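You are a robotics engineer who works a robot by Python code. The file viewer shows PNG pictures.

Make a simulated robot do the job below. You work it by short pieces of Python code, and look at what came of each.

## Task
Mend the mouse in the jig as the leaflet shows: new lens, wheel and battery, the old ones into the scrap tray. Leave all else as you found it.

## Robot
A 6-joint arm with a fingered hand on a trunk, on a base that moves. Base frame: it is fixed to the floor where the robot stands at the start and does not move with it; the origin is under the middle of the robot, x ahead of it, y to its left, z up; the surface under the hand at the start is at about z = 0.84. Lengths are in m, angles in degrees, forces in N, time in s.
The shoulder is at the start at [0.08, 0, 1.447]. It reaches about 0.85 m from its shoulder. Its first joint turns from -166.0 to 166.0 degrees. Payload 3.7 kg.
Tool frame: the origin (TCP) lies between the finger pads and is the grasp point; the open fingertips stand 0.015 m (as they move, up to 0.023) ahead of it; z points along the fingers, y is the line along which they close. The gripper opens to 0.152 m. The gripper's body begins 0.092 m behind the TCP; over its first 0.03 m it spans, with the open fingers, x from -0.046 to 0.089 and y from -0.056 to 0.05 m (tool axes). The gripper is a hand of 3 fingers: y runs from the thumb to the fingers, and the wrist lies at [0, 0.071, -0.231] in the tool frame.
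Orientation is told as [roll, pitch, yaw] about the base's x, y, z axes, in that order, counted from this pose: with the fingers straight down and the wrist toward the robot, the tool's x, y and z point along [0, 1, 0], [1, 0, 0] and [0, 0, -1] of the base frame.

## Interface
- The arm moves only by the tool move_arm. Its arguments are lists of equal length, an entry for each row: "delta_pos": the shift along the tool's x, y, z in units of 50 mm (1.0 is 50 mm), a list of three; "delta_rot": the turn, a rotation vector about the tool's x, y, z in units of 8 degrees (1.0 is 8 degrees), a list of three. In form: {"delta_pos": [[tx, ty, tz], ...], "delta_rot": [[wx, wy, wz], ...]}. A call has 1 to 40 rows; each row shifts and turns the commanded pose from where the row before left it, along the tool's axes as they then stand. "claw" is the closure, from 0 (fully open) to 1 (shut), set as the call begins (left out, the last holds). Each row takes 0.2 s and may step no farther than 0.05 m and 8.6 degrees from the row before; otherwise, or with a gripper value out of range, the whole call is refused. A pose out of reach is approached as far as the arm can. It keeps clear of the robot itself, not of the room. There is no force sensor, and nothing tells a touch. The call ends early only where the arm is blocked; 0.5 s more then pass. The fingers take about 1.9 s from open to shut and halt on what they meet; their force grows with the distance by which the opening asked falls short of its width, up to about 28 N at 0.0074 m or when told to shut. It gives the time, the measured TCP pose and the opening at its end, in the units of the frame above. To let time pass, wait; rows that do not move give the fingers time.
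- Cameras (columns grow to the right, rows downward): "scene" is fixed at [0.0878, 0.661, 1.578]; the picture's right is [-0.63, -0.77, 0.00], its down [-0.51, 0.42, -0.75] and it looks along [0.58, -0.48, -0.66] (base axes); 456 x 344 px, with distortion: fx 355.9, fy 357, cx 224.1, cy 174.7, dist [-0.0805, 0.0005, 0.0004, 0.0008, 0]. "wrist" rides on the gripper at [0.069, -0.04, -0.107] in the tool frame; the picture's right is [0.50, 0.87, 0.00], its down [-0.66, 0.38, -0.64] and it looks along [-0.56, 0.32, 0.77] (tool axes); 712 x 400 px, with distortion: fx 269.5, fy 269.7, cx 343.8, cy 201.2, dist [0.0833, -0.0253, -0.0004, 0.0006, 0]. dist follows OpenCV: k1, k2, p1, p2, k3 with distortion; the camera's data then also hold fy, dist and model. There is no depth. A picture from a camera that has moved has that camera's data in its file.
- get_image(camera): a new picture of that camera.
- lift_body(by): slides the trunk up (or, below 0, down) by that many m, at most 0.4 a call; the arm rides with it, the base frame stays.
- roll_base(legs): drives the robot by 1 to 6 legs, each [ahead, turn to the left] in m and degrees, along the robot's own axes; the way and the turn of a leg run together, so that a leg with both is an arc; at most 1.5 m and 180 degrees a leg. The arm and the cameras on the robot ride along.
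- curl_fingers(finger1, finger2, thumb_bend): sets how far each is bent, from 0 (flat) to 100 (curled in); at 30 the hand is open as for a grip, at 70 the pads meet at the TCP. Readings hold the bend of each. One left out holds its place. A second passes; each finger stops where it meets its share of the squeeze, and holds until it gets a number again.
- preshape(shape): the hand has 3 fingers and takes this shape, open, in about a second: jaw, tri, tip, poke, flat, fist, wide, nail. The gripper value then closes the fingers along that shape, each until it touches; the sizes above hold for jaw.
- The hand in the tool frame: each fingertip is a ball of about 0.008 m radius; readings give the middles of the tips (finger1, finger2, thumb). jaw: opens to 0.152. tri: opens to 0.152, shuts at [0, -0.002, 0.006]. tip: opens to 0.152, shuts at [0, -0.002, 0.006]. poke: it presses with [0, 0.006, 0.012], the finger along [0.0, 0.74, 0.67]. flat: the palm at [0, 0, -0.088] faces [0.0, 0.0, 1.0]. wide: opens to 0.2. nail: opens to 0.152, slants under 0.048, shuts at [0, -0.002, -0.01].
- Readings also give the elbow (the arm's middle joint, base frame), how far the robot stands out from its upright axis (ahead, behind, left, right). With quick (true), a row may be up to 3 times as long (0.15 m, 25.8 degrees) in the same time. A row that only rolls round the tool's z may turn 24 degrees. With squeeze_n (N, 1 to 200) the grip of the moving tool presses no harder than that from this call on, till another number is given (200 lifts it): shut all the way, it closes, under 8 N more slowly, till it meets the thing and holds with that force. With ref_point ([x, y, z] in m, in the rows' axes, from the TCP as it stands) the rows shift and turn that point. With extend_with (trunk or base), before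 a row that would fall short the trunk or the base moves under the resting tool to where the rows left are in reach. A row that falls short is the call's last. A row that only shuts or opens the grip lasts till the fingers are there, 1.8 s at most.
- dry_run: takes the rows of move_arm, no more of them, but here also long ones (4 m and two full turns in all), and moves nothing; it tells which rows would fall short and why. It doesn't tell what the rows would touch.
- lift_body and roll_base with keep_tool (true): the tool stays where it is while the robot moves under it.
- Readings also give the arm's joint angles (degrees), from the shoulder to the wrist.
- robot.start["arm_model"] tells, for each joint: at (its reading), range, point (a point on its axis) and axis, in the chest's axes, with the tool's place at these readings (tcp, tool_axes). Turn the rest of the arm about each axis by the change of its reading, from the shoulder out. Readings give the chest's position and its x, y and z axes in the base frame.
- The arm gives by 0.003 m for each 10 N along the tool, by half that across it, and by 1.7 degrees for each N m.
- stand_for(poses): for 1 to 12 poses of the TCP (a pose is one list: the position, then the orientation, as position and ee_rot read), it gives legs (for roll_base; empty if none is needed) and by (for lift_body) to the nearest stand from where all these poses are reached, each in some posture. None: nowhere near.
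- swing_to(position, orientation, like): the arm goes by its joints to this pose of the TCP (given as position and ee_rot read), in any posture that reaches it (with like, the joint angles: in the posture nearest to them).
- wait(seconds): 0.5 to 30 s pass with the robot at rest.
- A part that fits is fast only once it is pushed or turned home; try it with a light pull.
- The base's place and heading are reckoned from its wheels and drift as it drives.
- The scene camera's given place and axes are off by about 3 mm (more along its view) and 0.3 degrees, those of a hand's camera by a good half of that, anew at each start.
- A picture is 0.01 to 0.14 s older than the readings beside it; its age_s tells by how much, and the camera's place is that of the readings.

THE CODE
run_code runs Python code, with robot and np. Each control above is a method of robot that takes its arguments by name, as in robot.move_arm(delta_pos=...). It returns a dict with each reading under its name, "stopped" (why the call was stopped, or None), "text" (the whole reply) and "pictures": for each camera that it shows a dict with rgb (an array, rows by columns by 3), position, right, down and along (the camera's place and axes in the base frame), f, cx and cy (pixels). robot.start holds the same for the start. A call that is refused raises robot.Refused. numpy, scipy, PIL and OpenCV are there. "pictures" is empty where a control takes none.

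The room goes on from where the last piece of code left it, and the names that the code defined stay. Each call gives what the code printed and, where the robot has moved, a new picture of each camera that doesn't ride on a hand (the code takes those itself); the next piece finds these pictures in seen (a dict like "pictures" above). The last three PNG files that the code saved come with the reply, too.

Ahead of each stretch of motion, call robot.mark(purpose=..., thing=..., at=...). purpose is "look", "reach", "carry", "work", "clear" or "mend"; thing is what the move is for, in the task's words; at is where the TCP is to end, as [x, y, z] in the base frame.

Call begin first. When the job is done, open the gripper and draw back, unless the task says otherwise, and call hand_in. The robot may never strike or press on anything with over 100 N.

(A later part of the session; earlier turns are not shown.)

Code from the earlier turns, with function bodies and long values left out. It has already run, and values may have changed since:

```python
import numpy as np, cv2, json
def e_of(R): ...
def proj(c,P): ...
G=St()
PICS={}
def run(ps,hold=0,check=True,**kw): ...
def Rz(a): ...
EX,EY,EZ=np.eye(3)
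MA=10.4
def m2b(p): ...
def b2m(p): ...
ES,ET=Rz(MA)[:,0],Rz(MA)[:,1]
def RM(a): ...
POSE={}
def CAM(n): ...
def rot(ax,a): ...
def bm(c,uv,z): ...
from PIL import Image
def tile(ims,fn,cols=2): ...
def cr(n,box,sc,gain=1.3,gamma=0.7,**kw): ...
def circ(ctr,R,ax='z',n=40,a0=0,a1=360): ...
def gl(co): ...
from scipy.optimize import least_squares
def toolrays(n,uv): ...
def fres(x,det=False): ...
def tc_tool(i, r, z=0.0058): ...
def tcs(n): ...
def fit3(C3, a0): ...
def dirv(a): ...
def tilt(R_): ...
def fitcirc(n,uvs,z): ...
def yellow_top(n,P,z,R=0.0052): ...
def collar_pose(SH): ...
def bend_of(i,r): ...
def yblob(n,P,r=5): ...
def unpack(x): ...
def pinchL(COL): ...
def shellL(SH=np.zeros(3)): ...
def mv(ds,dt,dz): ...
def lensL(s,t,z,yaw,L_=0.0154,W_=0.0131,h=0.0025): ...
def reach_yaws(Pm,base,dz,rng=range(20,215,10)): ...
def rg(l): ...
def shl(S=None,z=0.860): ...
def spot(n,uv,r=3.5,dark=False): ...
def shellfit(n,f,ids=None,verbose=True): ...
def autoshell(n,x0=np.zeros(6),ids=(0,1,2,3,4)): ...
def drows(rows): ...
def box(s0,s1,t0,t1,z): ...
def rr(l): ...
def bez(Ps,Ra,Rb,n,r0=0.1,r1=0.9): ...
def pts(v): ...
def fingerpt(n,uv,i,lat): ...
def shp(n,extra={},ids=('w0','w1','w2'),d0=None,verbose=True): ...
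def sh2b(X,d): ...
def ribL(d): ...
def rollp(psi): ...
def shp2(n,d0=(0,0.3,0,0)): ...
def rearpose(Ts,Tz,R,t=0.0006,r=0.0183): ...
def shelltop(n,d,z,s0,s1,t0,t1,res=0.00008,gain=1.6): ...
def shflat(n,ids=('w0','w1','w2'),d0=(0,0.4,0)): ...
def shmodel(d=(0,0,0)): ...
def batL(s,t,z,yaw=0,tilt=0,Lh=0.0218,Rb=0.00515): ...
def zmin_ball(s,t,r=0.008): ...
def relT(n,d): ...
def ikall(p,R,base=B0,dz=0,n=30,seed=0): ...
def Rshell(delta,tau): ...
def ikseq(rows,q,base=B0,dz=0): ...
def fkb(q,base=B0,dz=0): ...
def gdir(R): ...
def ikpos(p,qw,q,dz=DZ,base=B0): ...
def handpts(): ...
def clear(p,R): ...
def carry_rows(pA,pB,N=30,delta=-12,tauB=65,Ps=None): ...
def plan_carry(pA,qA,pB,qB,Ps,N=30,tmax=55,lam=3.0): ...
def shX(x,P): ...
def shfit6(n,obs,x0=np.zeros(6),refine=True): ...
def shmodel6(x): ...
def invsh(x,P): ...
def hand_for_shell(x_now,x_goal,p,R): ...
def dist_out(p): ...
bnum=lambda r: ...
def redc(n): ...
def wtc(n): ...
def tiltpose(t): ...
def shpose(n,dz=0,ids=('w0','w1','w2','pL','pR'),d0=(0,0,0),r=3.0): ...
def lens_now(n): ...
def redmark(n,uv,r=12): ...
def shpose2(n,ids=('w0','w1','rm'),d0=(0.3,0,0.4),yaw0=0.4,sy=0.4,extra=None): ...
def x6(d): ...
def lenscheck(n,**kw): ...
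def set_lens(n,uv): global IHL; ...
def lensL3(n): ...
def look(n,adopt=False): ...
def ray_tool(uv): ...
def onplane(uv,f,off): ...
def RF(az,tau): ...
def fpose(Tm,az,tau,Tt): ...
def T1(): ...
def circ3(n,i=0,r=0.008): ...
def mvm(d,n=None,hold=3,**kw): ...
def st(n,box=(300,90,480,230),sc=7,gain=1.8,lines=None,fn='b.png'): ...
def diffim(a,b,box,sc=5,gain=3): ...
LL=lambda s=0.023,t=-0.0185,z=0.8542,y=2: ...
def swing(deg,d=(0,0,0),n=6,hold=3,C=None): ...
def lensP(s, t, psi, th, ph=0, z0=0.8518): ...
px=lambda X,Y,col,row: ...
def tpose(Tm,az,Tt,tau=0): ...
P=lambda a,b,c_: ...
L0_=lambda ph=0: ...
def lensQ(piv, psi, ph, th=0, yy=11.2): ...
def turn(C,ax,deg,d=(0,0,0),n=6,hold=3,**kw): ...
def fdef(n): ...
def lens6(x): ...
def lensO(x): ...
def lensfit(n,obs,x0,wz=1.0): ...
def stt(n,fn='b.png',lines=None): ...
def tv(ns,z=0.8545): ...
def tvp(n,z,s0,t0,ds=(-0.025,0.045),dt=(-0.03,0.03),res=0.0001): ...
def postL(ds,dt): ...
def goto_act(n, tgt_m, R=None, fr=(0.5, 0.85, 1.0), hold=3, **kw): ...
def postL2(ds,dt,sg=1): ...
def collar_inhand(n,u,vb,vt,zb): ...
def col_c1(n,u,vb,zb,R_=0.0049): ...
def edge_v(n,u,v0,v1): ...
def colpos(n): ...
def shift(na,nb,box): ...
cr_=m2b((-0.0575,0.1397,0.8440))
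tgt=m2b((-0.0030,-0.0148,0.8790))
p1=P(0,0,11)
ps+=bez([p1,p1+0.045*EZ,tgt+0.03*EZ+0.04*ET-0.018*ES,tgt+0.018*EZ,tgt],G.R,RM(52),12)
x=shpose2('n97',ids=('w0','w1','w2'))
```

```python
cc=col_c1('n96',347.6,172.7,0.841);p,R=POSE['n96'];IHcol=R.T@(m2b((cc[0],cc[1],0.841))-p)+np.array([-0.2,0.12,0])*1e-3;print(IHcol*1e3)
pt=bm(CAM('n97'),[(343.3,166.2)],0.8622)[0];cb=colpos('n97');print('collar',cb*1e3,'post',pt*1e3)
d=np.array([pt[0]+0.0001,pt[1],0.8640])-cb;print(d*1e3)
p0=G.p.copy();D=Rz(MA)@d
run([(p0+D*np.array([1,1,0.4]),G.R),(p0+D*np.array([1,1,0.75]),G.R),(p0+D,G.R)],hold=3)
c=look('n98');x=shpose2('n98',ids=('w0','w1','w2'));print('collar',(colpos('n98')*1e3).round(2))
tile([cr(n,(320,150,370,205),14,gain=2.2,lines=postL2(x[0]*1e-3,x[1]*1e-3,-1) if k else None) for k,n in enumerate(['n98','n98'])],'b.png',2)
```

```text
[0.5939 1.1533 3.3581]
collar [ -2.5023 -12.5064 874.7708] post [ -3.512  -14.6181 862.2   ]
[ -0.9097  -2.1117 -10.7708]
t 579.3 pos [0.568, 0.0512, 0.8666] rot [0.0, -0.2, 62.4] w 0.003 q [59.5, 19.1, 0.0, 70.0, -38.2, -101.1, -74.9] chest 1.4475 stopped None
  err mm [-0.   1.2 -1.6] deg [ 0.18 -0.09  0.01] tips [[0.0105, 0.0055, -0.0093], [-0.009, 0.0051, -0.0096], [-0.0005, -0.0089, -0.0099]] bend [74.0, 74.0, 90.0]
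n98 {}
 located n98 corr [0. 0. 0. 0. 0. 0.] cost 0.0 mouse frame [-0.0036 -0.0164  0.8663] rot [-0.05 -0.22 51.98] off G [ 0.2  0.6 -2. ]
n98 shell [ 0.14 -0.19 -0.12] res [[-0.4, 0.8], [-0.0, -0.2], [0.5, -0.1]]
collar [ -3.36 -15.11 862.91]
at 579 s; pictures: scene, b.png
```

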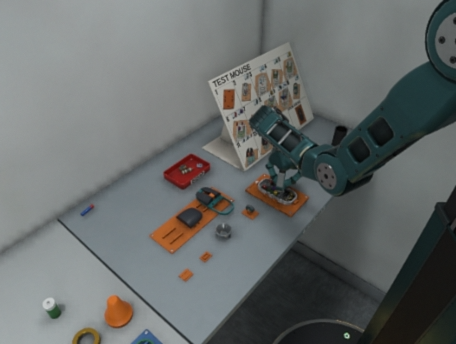

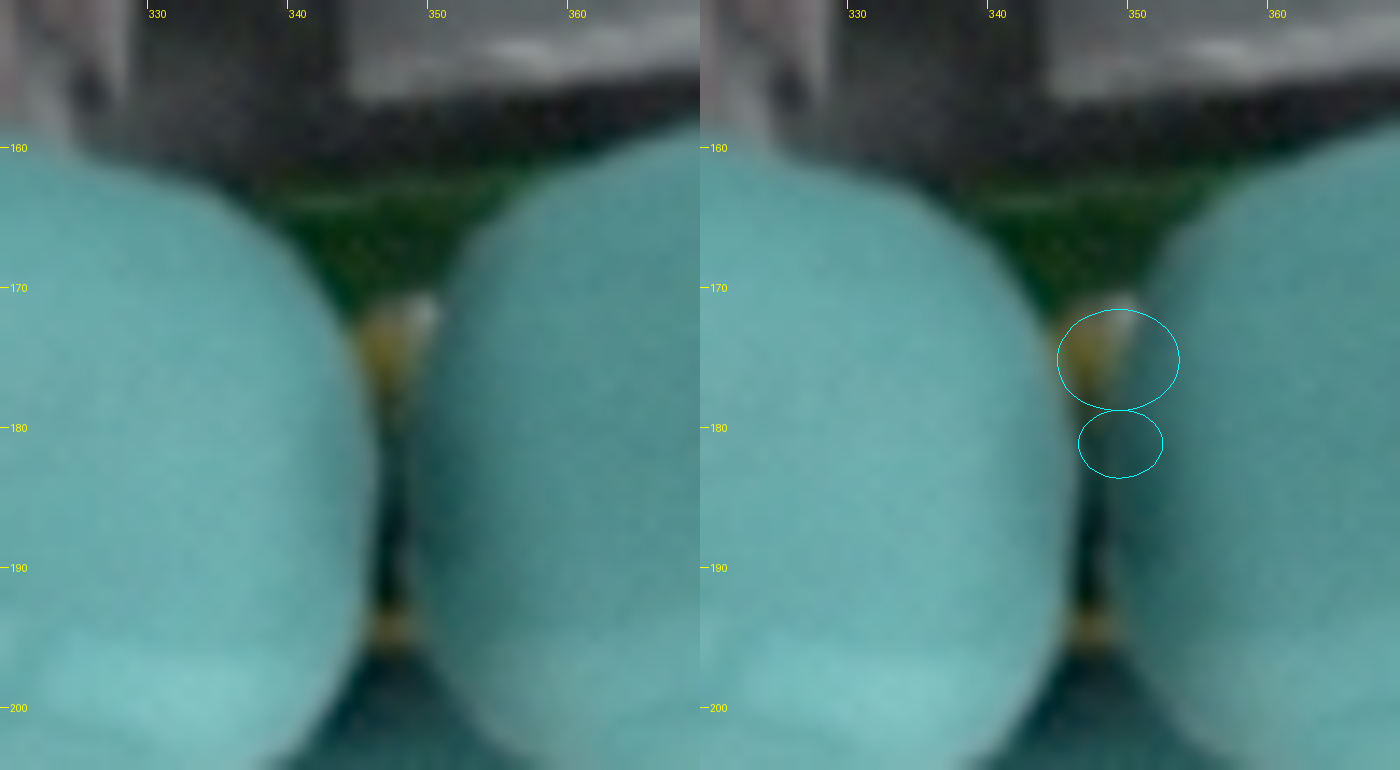

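```python
run([(P(0.15,0.75,0),G.R),(P(0.15,0.75,-1),G.R),(P(0.15,0.75,-2.2),G.R),(P(0.15,0.75,-3.5),G.R)],hold=3)
c=look('n99');x=shpose2('n99',ids=('w0','w1','w2'));print('collar',(colpos('n99')*1e3).round(2))
tile([cr(n,(320,150,370,205),14,gain=3) for k,n in enumerate(['n98','n99'])],'b.png',2)
```

```text
t 580.8 pos [0.5697, 0.0526, 0.8643] rot [0.0, -0.2, 62.4] w 0.003 q [59.3, 19.4, 0.0, 69.0, -38.1, -100.6, -74.3] chest 1.4475 stopped None
  err mm [ 1.7  1.8 -0.4] deg [ 0.18 -0.09  0.01] tips [[0.0105, 0.0055, -0.0093], [-0.009, 0.0051, -0.0096], [-0.0005, -0.0089, -0.0099]] bend [74.0, 74.0, 90.0]
n99 {}
 located n99 corr [0. 0. 0. 0. 0. 0.] cost 0.0 mouse frame [-0.0025 -0.0155  0.8641] rot [-0.01 -0.22 52.01] off G [ 1.1  0.9 -0.6]
n99 shell [ 0.36 -0.05  0.16] res [[-0.2, 1.8], [0.2, -0.3], [0.0, -0.0]]
collar [ -2.23 -14.21 860.73]
at 581 s; pictures: scene, b.png
```

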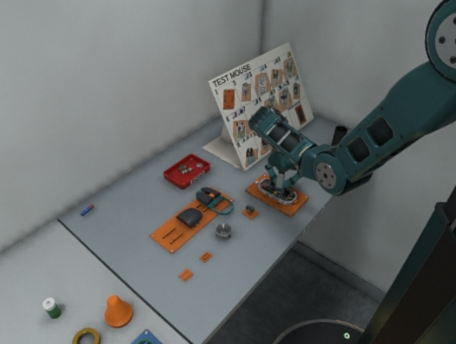

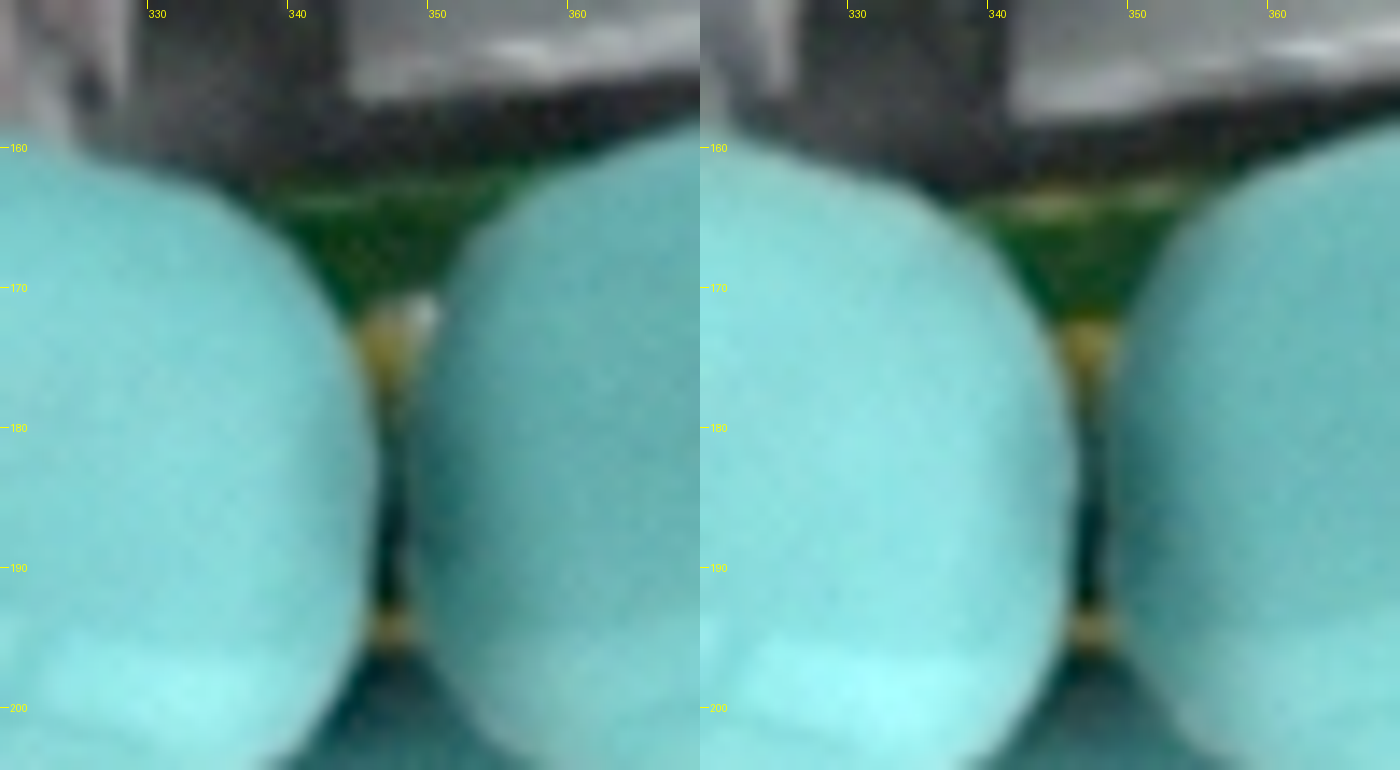

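```python
robot.mark(purpose='work',thing='right collar',at=list(P(0,0,-4)))
mvm([-0.4,0,-7.6],n=6)
c=look('n100');print('collar',(colpos('n100')*1e3).round(2))
tile([cr(n,(320,150,370,205),14,gain=3) for k,n in enumerate(['n99','n100'])],'b.png',2)
```

```text
t 582.7 pos [0.5693, 0.0523, 0.8608] rot [-0.3, -0.2, 62.2] w 0.0037 q [59.3, 19.5, 0.0, 67.6, -38.0, -99.5, -73.3] chest 1.448 stopped None
  err mm [1.7 1.6 3.7] deg [ 0.04 -0.36 -0.19] tips [[0.0105, 0.0055, -0.0093], [-0.0094, 0.0052, -0.0094], [-0.0005, -0.0089, -0.0099]] bend [74.0, 74.0, 90.0]
n100 {}
 located n100 corr [0. 0. 0. 0. 0. 0.] cost 0.0 mouse frame [-0.0025 -0.0154  0.8602] rot [-0.32 -0.18 51.86] off G [1.5 1.1 3. ]
collar [ -2.2 -14.1 856.8]
at 583 s; pictures: scene, b.png
```

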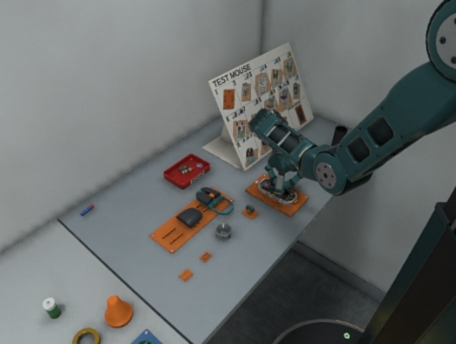

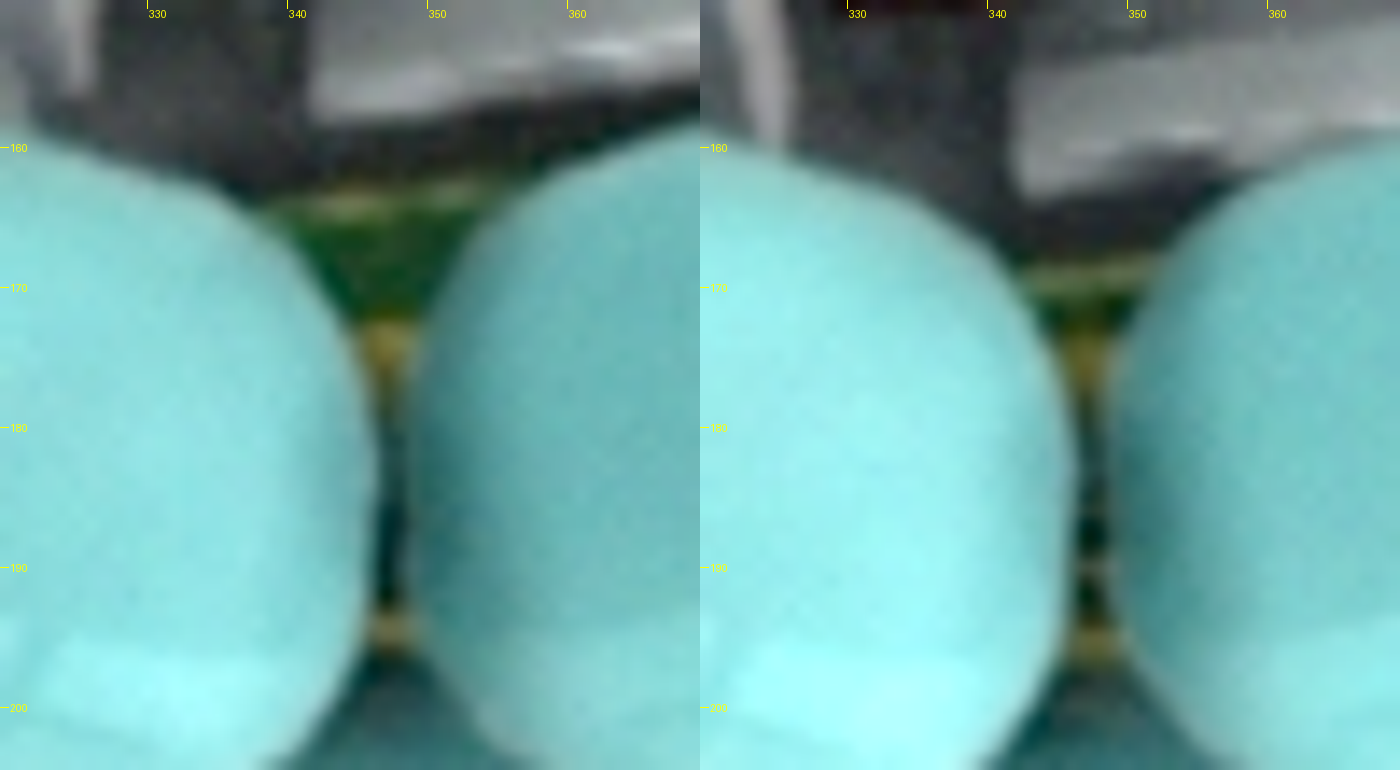

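```python
mvm([0,0,6.2],n=3)
c=look('n101');print('collar',(colpos('n101')*1e3).round(2))
for a,b in (('n99','n100'),('n100','n101')):
    print(a,b,'rib',shift(a,b,(338,147,352,160)),'w0',shift(a,b,(322,88,344,110)),'w2',shift(a,b,(392,78,414,100)),'tab',shift(a,b,(332,8,354,34)))
tile([cr(n,(290,10,450,205),4,gain=2.2) for k,n in enumerate(['n100','n101'])],'a.png',2)
tile([cr(n,(320,150,370,205),14,gain=3) for k,n in enumerate(['n100','n101'])],'b.png',2)
```

```text
t 584.0 pos [0.5682, 0.0527, 0.8619] rot [-0.1, -0.2, 62.3] w 0.0031 q [59.3, 19.2, 0.0, 68.6, -38.0, -100.2, -74.0] chest 1.4479 stopped None
  err mm [ 0.6  2.  -1.4] deg [ 0.13 -0.18 -0.09] tips [[0.0105, 0.0055, -0.0093], [-0.0094, 0.0052, -0.0094], [-0.0005, -0.0089, -0.0099]] bend [74.0, 74.0, 90.0]
n101 {}
 located n101 corr [0. 0. 0. 0. 0. 0.] cost 0.0 mouse frame [-0.0033 -0.0148  0.8614] rot [-0.05 -0.2  51.92] off G [ 0.6  1.5 -1.9]
collar [ -3.08 -13.49 858.05]
n99 n100 rib (np.float64(-0.125), np.float64(4.875), 0.93) w0 (np.float64(-0.375), np.float64(4.75), 0.95) w2 (np.float64(2.0), np.float64(4.125), 0.95) tab (np.float64(0.125), np.float64(2.625), 0.99)
n100 n101 rib (np.float64(-0.25), np.float64(-0.375), 0.98) w0 (np.float64(-0.5), np.float64(-1.125), 0.96) w2 (np.float64(-1.625), np.float64(-1.5), 0.97) tab (np.float64(-1.0), np.float64(2.625), 0.99)
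at 584 s; pictures: scene, a.png, b.png
```

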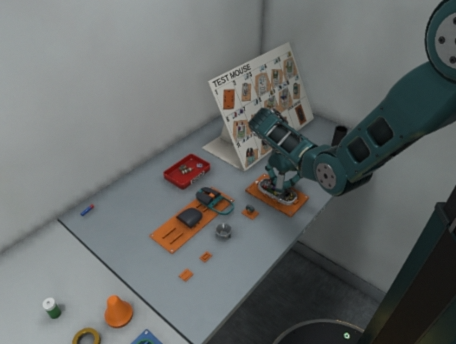

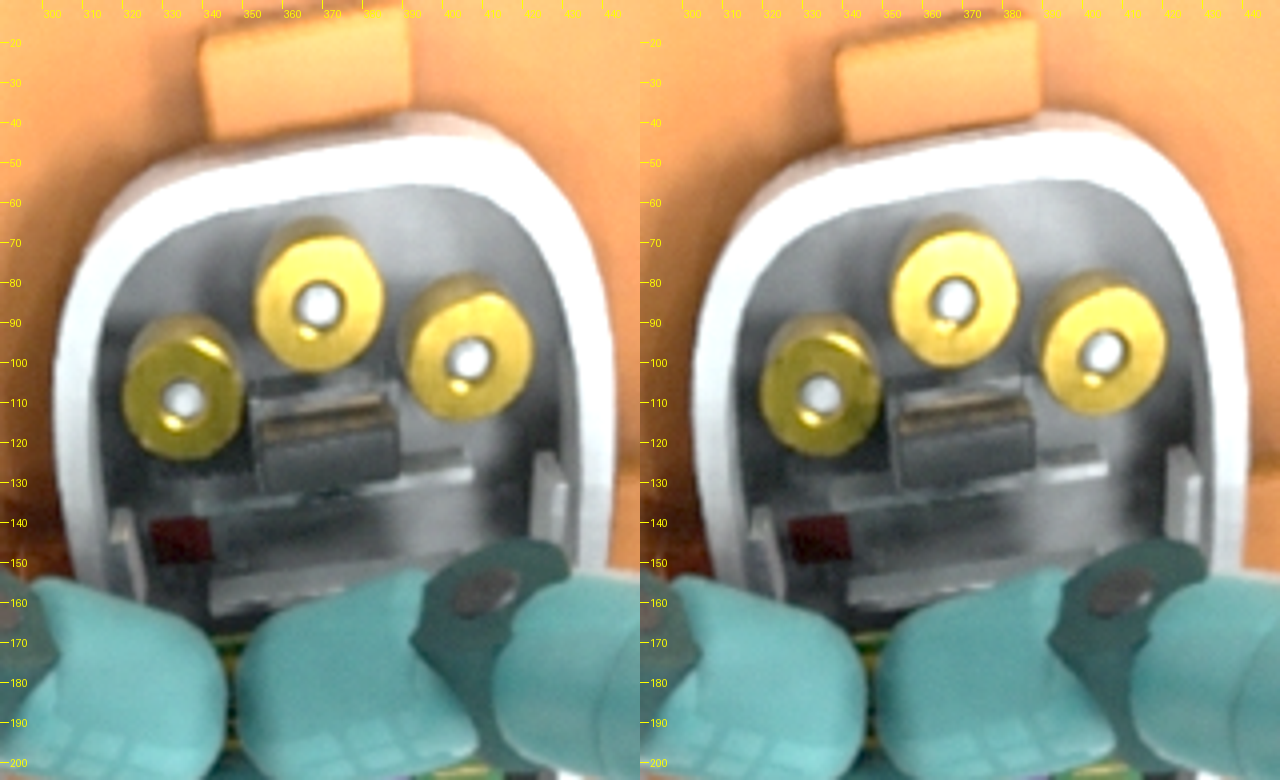

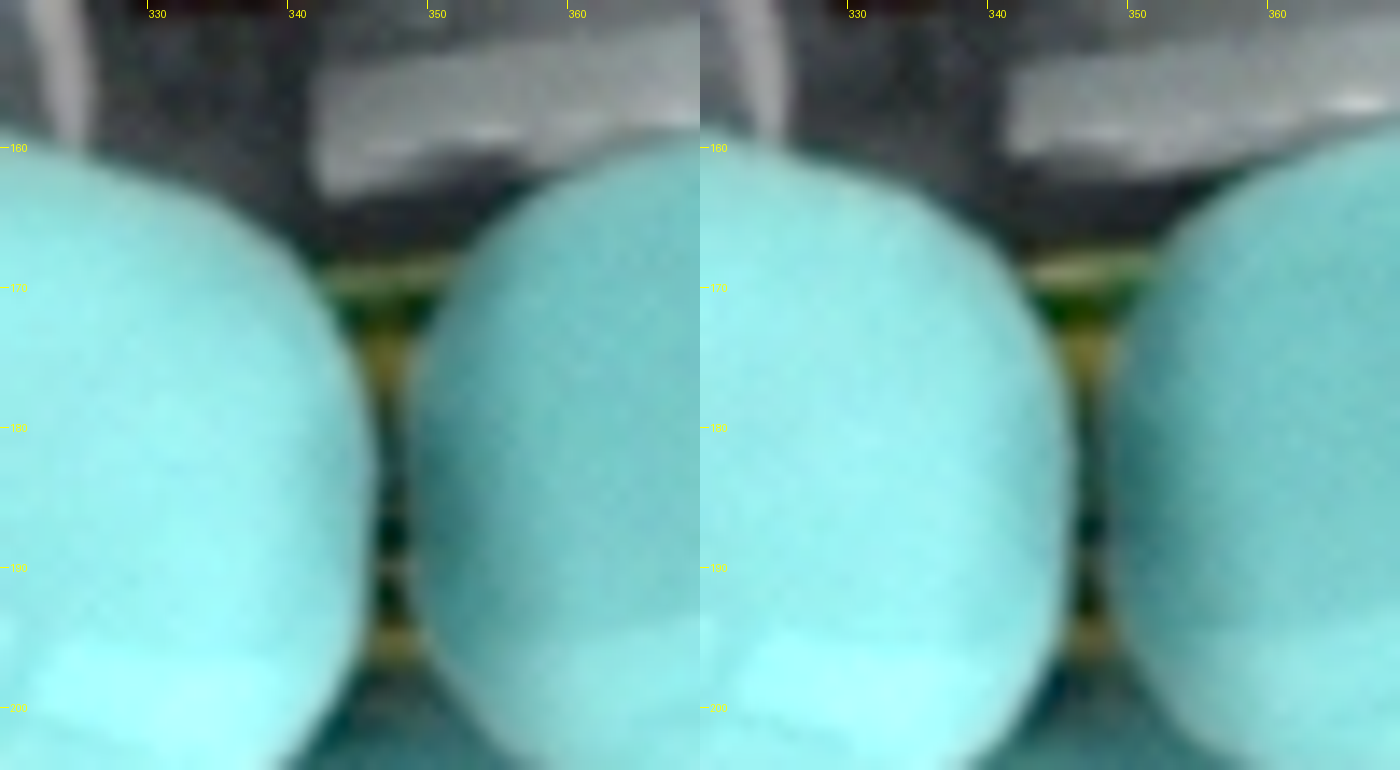

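```python
mvm([0,0,1.6],n=1)
c=look('n102');print('collar',(colpos('n102')*1e3).round(2))
for a,b in (('n101','n102'),):
    print(a,b,'rib',shift(a,b,(338,147,352,160)),'w0',shift(a,b,(322,98,344,120)),'w2',shift(a,b,(392,88,414,110)),'tab',shift(a,b,(332,12,354,48)))
tile([cr(n,(320,150,370,205),14,gain=3) for k,n in enumerate(['n101','n102'])],'b.png',2)
```

```text
t 584.9 pos [0.5676, 0.0522, 0.8636] rot [-0.1, -0.2, 62.3] w 0.0031 q [59.3, 19.2, 0.0, 69.1, -38.1, -100.5, -74.2] chest 1.4479 stopped None
  err mm [-0.   1.5 -1.3] deg [ 0.13 -0.18 -0.09] tips [[0.0105, 0.0055, -0.0093], [-0.0094, 0.0052, -0.0094], [-0.0005, -0.0089, -0.0099]] bend [74.0, 74.0, 90.0]
n102 {}
 located n102 corr [0. 0. 0. 0. 0. 0.] cost 0.0 mouse frame [-0.0044 -0.0151  0.8631] rot [-0.1  -0.2  51.95] off G [-0.4  1.  -1.8]
collar [ -4.11 -13.82 859.73]
n101 n102 rib (np.float64(0.125), np.float64(0.125), 0.99) w0 (np.float64(0.0), np.float64(-0.875), 0.98) w2 (np.float64(-0.5), np.float64(-0.875), 0.95) tab (np.float64(0.5), np.float64(-0.75), 0.99)
at 585 s; pictures: scene, b.png
```

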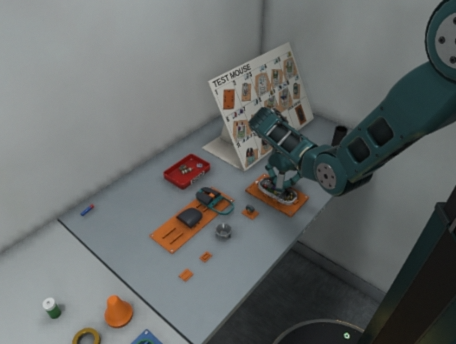

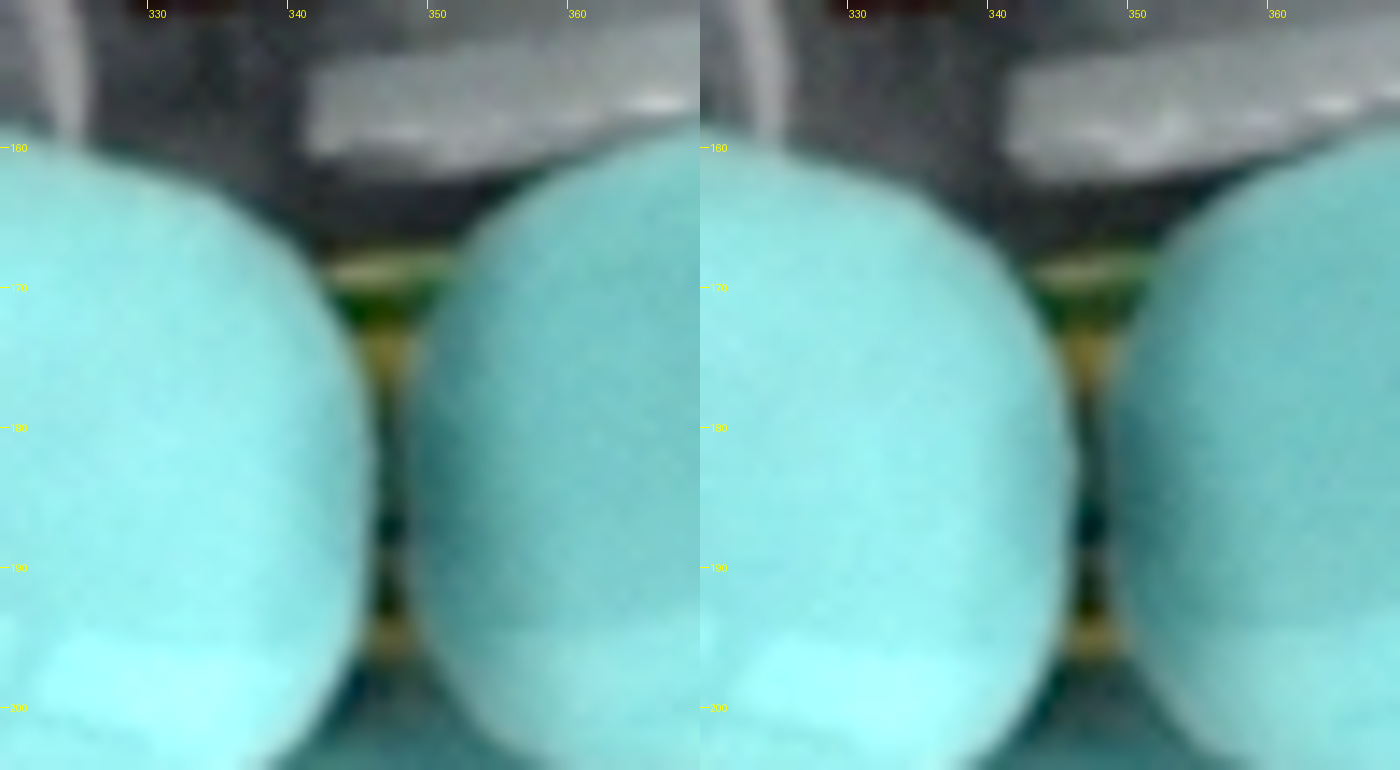

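```python
mvm([0,0,-3.4],n=2,hold=1)
robot.mark(purpose='clear',thing='right collar',at=list(P(0,0,12)))
run([],hold=2,claw=0.89)
for n in PICS:
    if n in POSE and 'tips' in PICS[n]:
        p=b2m(POSE[n][0])
        if np.linalg.norm(p[:2]-np.array((0.0312,0)))<0.008 and p[2]<0.91: 
            T=PICS[n]['tips'];print(n,(p*1e3).round(1),(e_of(POSE[n][1])-[0,0,MA]).round(1),(np.hypot(T[:,0],T[:,1])*1e3).round(1),(T[:,2]*1e3).round(1))
def around(n,Pm,h=22,sc=10,**kw):
    u,v=proj(CAM(n),[m2b(Pm)])[0];u=int(u);v=int(v)
    return cr(n,(max(u-h,0),max(v-h,0),min(u+h,712),min(v+h,400)),sc,**kw)
WC=(0.0155,0.110,0.8566)
tile([around(n,WC,h=36,sc=7,gain=1.6) for n in ['R4','n77','n81','n94','n95','n97']],'a.png',3)
```

```text
t 585.6 pos [0.5685, 0.0531, 0.8612] rot [-0.1, -0.2, 62.3] w 0.0032 q [59.3, 19.3, 0.0, 68.4, -38.0, -100.1, -73.9] chest 1.4479 stopped None
  err mm [ 0.9  2.4 -0.3] deg [ 0.13 -0.18 -0.09] tips [[0.0105, 0.0055, -0.0093], [-0.0094, 0.0052, -0.0094], [-0.0005, -0.0089, -0.0099]] bend [74.0, 74.0, 90.0]
t 587.0 pos [0.5683, 0.0532, 0.8613] rot [-0.1, -0.2, 62.3] w 0.0162 q [59.3, 19.3, 0.0, 68.5, -38.0, -100.1, -73.9] chest 1.4479 stopped None
  err mm [ 0.7  2.5 -0.2] deg [ 0.13 -0.18 -0.09] tips [[0.0138, 0.0077, -0.0102], [-0.0155, 0.0081, -0.0096], [-0.0005, -0.0173, -0.0098]] bend [71.0, 71.0, 58.0]
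H0 [ 29.2  -0.7 905.5] [ 0.1 -0.2 90. ] [61.5 61.  61.3] [6.5 6.1 6.4]
W0 [ 30.3  -0.4 886. ] [  0.   0. 120.] [23.8 25.6 24.7] [ -9.3  -9.9 -10. ]
W1 [ 31.2   0.2 871. ] [ -0.    0.1 120.1] [16.9 17.4 18.2] [-10.2 -11.3 -10.4]
W2 [ 31.    0.3 871.4] [ -0.1   0.1 120.1] [ 8.4 10.9 12.1] [-11.7  -8.5  -9.6]
W3 [ 31.    0.2 873.2] [  0.    0.1 120.1] [ 8.2 10.9 12.1] [-11.5  -8.5  -9.6]
W4 [ 29.9  -0.3 881.9] [ -0.    0.  120.1] [ 8.2 10.9 12.1] [-11.5  -8.5  -9.6]
n54 [ 33.6  -2.7 874. ] [ -7.4   3.8 128. ] [23.5 64.5 66.9] [4.1 5.8 7.2]
at 587 s; pictures: scene, a.png
```

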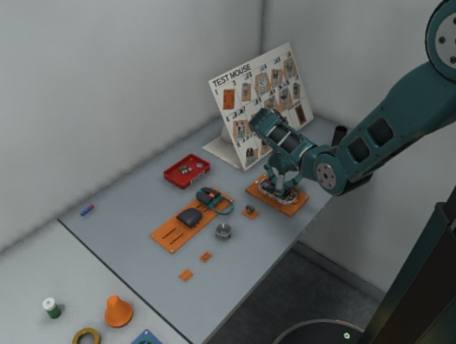

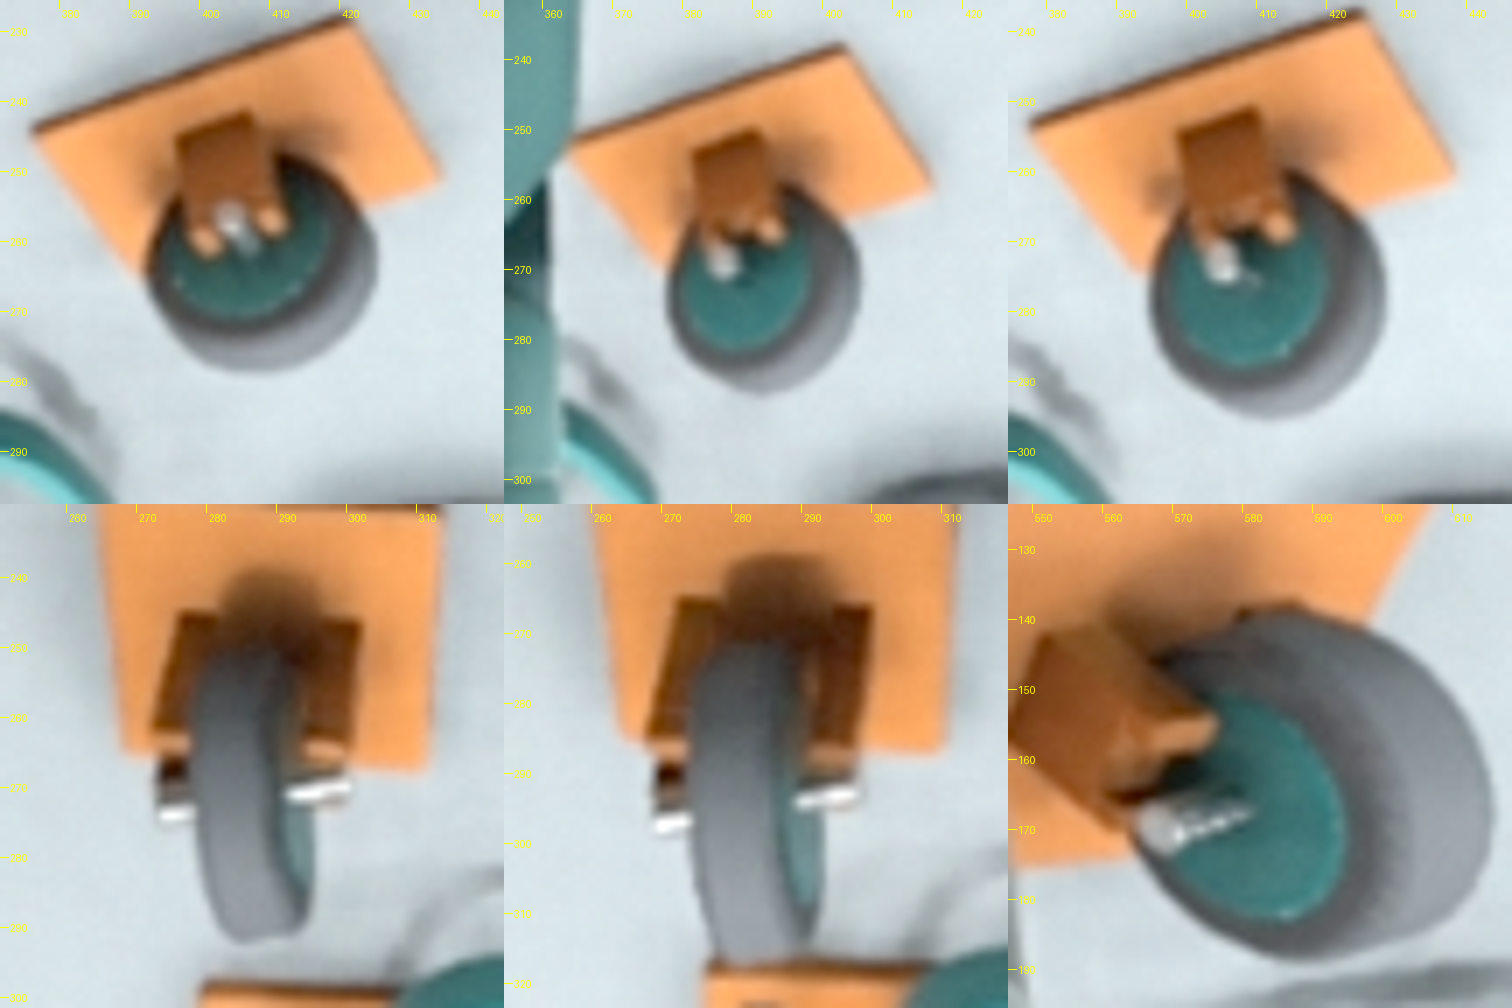

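```python
WOBS=[('n77',-1,(385.9,269.0)),('n81',-1,(404.7,273.0)),('n94',-1,(273.3,272.7)),('n94',1,(300.3,269.4)),('n95',-1,(269,295.9)),('n95',1,(298.1,292.3)),('n97',-1,(568.4,169.7))]
def wax(x): return Rz(x[3])@np.array([0,np.cos(np.radians(x[4])),np.sin(np.radians(x[4]))])
def wheelM(x,R=0.012,w=0.007,Rh=0.0093,h=0.009):
    c0=np.array(x[:3])*1e-3;ax=wax(x);e1=np.cross(ax,[0,0,1]);e1/=np.linalg.norm(e1);e2=np.cross(e1,ax);a=np.radians(np.linspace(0,360,49));C=np.outer(np.cos(a),e1)+np.outer(np.sin(a),e2)
    return [m2b(c0+sg*w/2*ax+R*C) for sg in(-1,1)]+[m2b(c0-w/2*ax+Rh*C),m2b(np.array([c0-h*ax,c0+h*ax]))]
f=lambda x:np.concatenate([proj(CAM(n),[m2b(x[:3]*1e-3+sg*0.009*wax(x))])[0]-uv for n,sg,uv in WOBS])
s_=least_squares(f,np.array([15.5,110,856.6,0,0.]));WX=s_.x;print(WX.round(2),s_.fun.round(1))
tile([around(n,WC,h=36,sc=7,gain=1.6,lines=wheelM(WX)) for n in ['n77','n81','n94','n95','n97','n102']],'a.png',3)
tile([cr(n,(290,140,410,240),6,gain=1.8) for n in ['W0','W1','W2','W4']],'b.png',2)
```

```text
[ 14.95 110.1  860.75  17.36   0.23] [ 0.1 -0.4  0.8 -0.5 -0.   0.1  0.  -0.1  0.3 -0.1 -0.   0.1 -0.   0.9]
at 587 s; pictures: a.png, b.png
```

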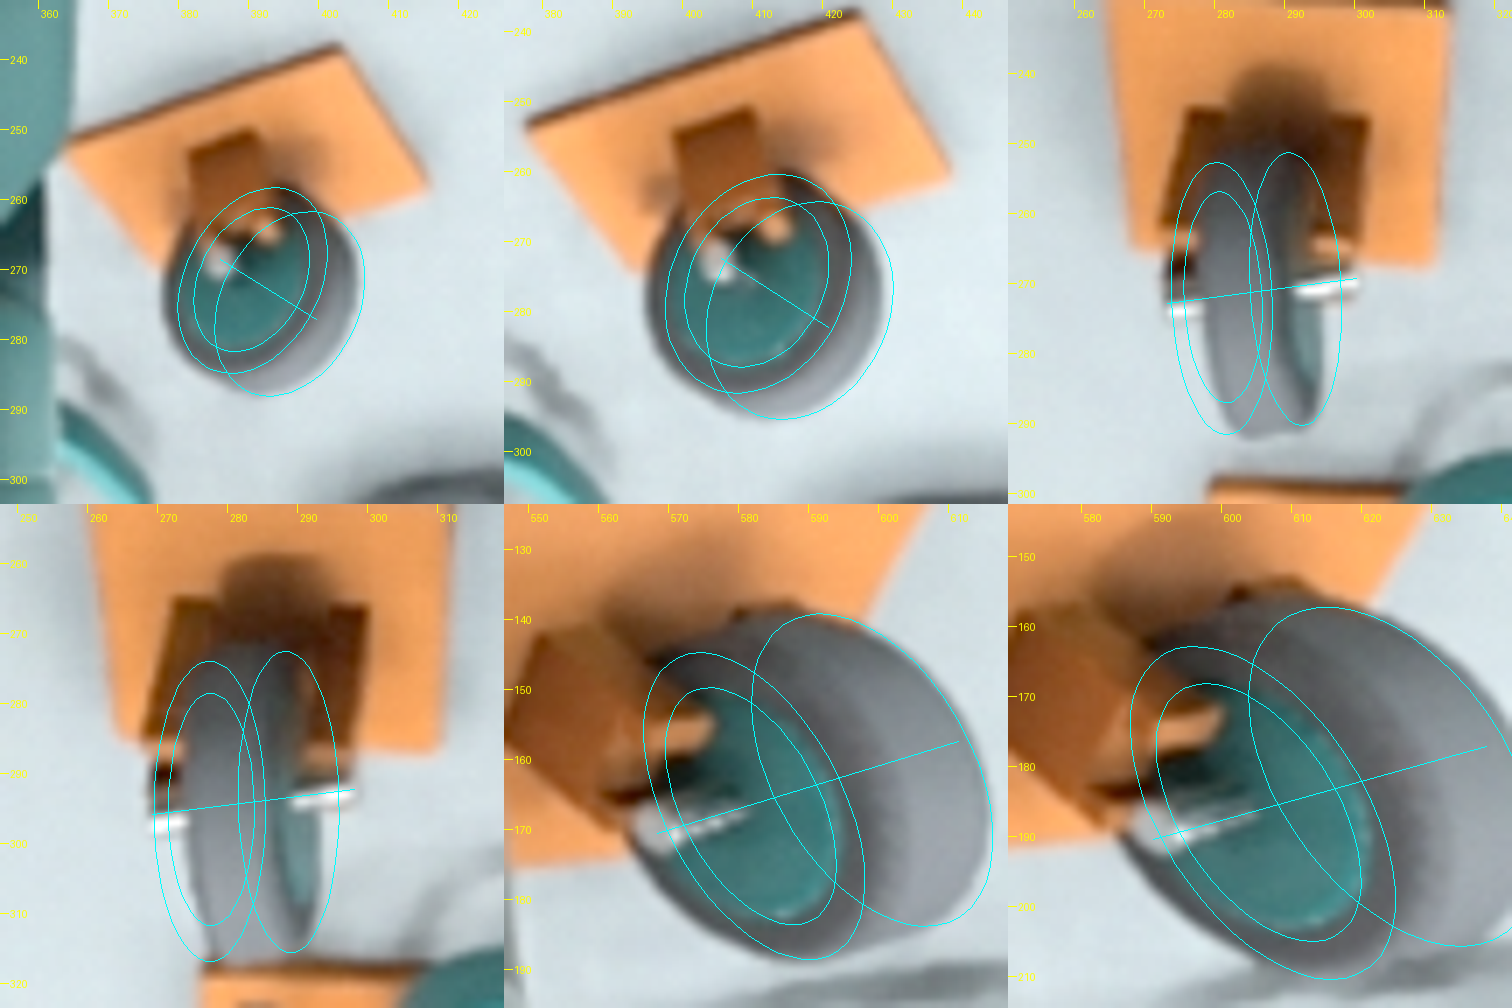

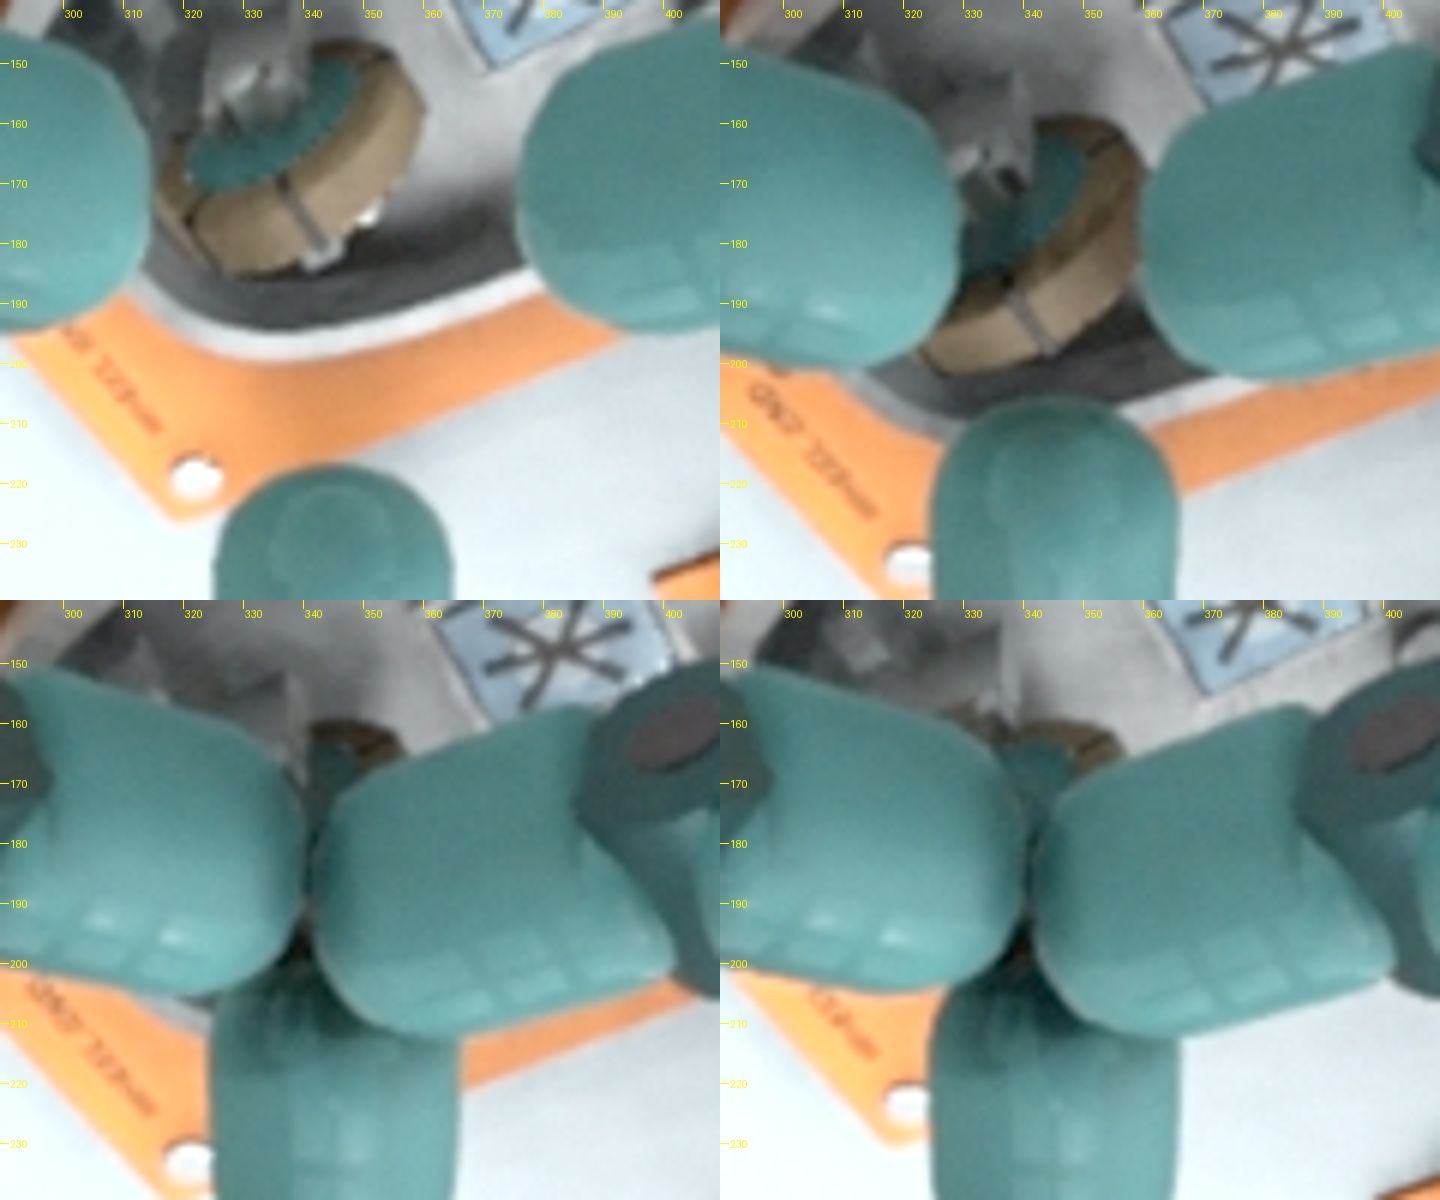

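```python
from scipy.spatial import ConvexHull
from scipy.ndimage import map_coordinates
def whull(n,x,R,w):
    L_=wheelM(x,R,w);uv=proj(CAM(n),np.vstack(L_[:2]));h=ConvexHull(uv);return uv[h.vertices],h.equations
def wedges(n,x,R,w,rng=4,thr=9,mask=None):
    V,E=whull(n,x,R,w);im=PICS[n]['rgb'].astype(float);lum=im[...,0];out=[]
    V2=np.vstack([V,V[:1]]);seg=np.diff(V2,axis=0);Ls=np.linalg.norm(seg,axis=1);cum=np.r_[0,np.cumsum(Ls)]
    for s in np.arange(0,cum[-1],2.0):
        k=np.searchsorted(cum,s,side='right')-1;p=V2[k]+seg[k]*(s-cum[k])/Ls[k];nn=np.array([seg[k][1],-seg[k][0]])/Ls[k]
        if nn@(p-V.mean(0))<0:nn=-nn
        ts=np.linspace(-rng,rng,int(rng*10)+1);Q=p+np.outer(ts,nn);v=map_coordinates(lum,[Q[:,1],Q[:,0]],order=3);g=np.gradient(v,ts);j=g.argmax()
        if g[j]>thr and 0<j<len(ts)-1 and (mask is None or mask(Q[j])): out.append(Q[j])
    return np.array(out)
def wfit(ns,x0,obs=(),R=0.012,w=0.007,free=True,rngs=(4,3,2),masks={}):
    y=np.r_[x0,R*1e3,w*1e3,9.0]
    for rng in rngs:
        Es={n:wedges(n,y[:5],y[5]*1e-3,y[6]*1e-3,rng,mask=masks.get(n)) for n in ns}
        def f(y):
            r=[]
            for n in ns:
                if len(Es[n]):
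                    V,E=whull(n,y[:5],y[5]*1e-3,y[6]*1e-3);r.append((Es[n]@E[:,:2].T+E[:,2]).max(1))
            for n,sg,uv in obs:r.append(2*(proj(CAM(n),[m2b(y[:3]*1e-3+sg*y[7]*1e-3*wax(y))])[0]-uv))
            r.append((y[5:]-[R*1e3,w*1e3,9])*(1 if free else 30))
            return np.concatenate(r)
        s=least_squares(f,y,loss='soft_l1',f_scale=0.4);y=s.x
    print('wheel',y.round(2),'pts',{n:len(Es[n]) for n in ns},'med',np.median(abs(s.fun)).round(2));return y
WY=wfit(['n77','n81','n94','n95','n97','n102'],[15.5,110,859.5,8,-8],WOBS)
tile([around(n,WC,h=36,sc=7,gain=1.6,lines=wheelM(WY,WY[5]*1e-3,WY[6]*1e-3,h=WY[7]*1e-3)) for n in ['n77','n81','n94','n95','n97','n102']],'a.png',3)
WY0=wfit(['R4','R2','R3'],[15.5,110,856.6,0,0],R=WY[5]*1e-3,w=WY[6]*1e-3,free=False)
```

```text
wheel [ 15.95 110.1  859.37  11.13  -6.29  12.78   5.82   8.61] pts {'n77': 41, 'n81': 49, 'n94': 32, 'n95': 32, 'n97': 68, 'n102': 64} med 0.42
wheel [ 16.   111.5  855.91   0.34   1.34  12.78   5.82   9.  ] pts {'R4': 44, 'R2': 52, 'R3': 51} med 0.19
at 587 s; pictures: a.png
```

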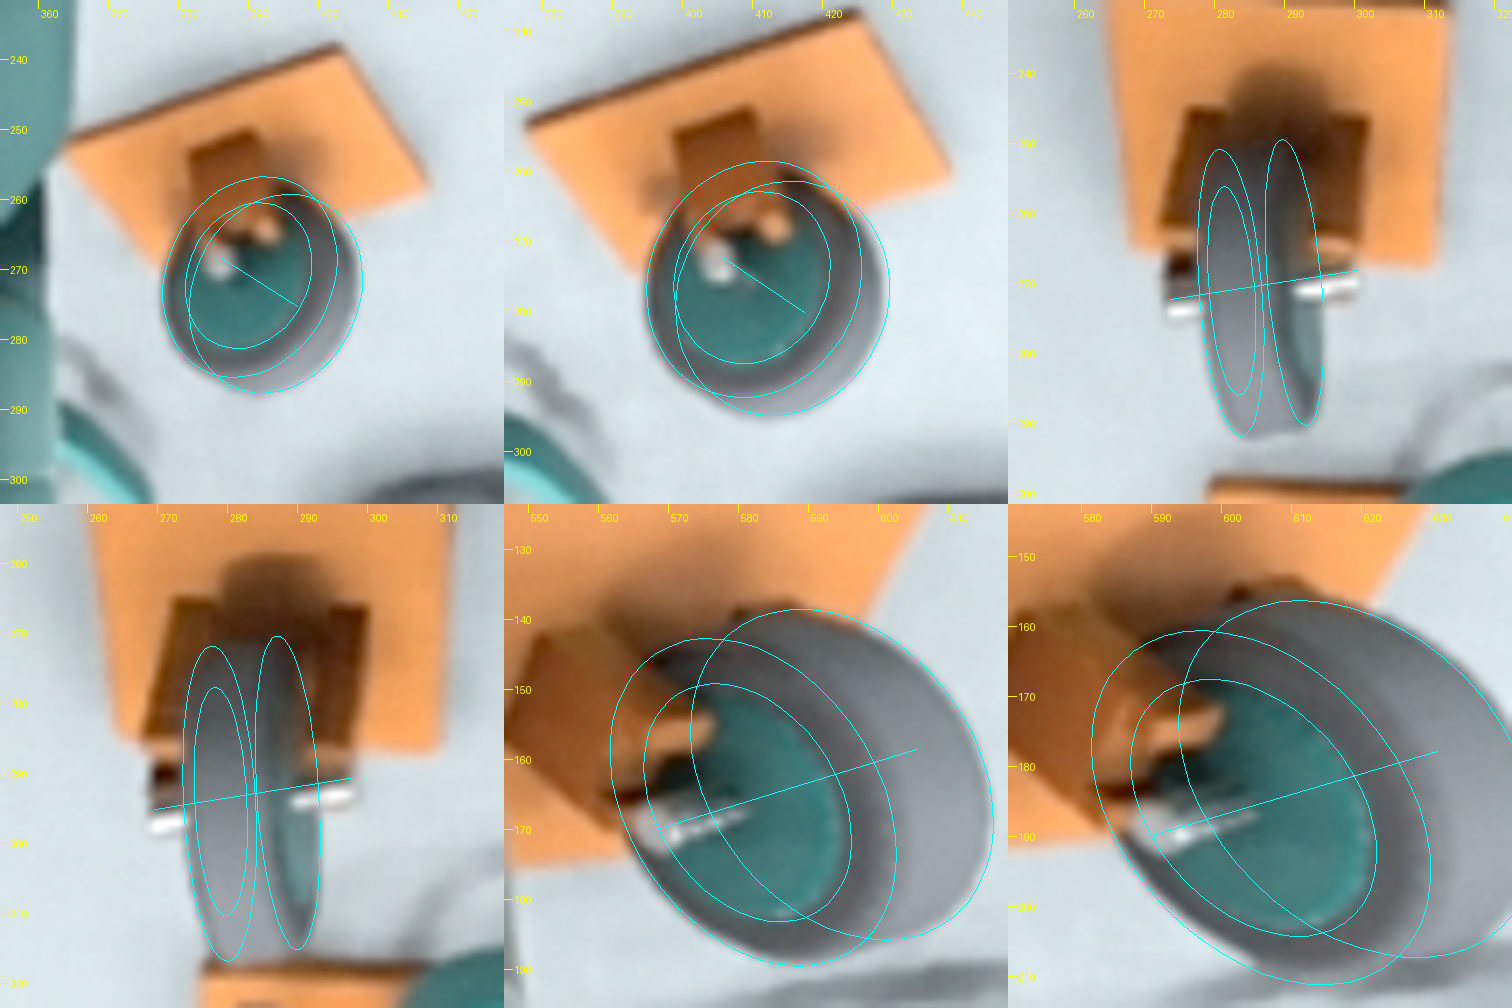

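```python
def wheelhand(y,off=(-4.6,0,8.2),a=120):
    Rw=Rz(MA)@Rz(y[3])@rot(np.array([1.,0,0]),y[4])
    return m2b(np.array(y[:3])*1e-3)+Rw@np.array(off)*1e-3, Rw@Rz(-MA)@RM(a)
WY1=np.array([16.0,110.1,859.3,10,-6])
pw,Rw=wheelhand(WY1);print(b2m(pw),e_of(Rw)-[0,0,MA])
robot.mark(purpose='reach',thing='new wheel',at=list(pw))
p1=P(0,0,11);tgt=pw-0.016*Rw[:,2]
ps=[(P(0,0,3.5),G.R),(p1,G.R)]+bez([p1,p1+0.028*EZ,m2b((0.005,0.07,0.912)),tgt+0.02*EZ,tgt],G.R,Rw,14,r0=0.08,r1=0.92)
run(ps,hold=3,claw=0.87)
c=look('n103')
tile([cr('n103',(290,120,410,230),7,gain=1.6,lines=wheelM(WY,WY[5]*1e-3,WY[6]*1e-3,h=WY[7]*1e-3))],'b.png',1)
Image.fromarray(PICS['n103']['rgb']).resize((1424,800),Image.BICUBIC).save('a.png')
```

```text
[0.0113 0.1101 0.8675] [  3.0082   5.1938 130.1365]
t 590.9 pos [0.5595, 0.1801, 0.8838] rot [2.8, 5.1, 140.3] w 0.0189 q [37.2, 1.0, 0.0, 96.4, -38.0, -72.3, -124.3] chest 1.4479 stopped None
  err mm [-0.   0.8  0.4] deg [ 0.22 -0.06 -0.21] tips [[0.0156, 0.0088, -0.0093], [-0.0161, 0.0091, -0.0097], [0.0001, -0.0175, -0.0101]] bend [71.0, 71.0, 57.0]
n103 {'jFL': array([1.4, 0.3])}
 located n103 corr [ 0.4 -0.2  0.2 -0.2 -0.3  0.1] cost 0.9 mouse frame [0.0112 0.1117 0.8834] rot [  2.76   5.1  129.88] off G [ 0.2 -0.1  0. ]
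at 591 s; pictures: scene, b.png, a.png
```

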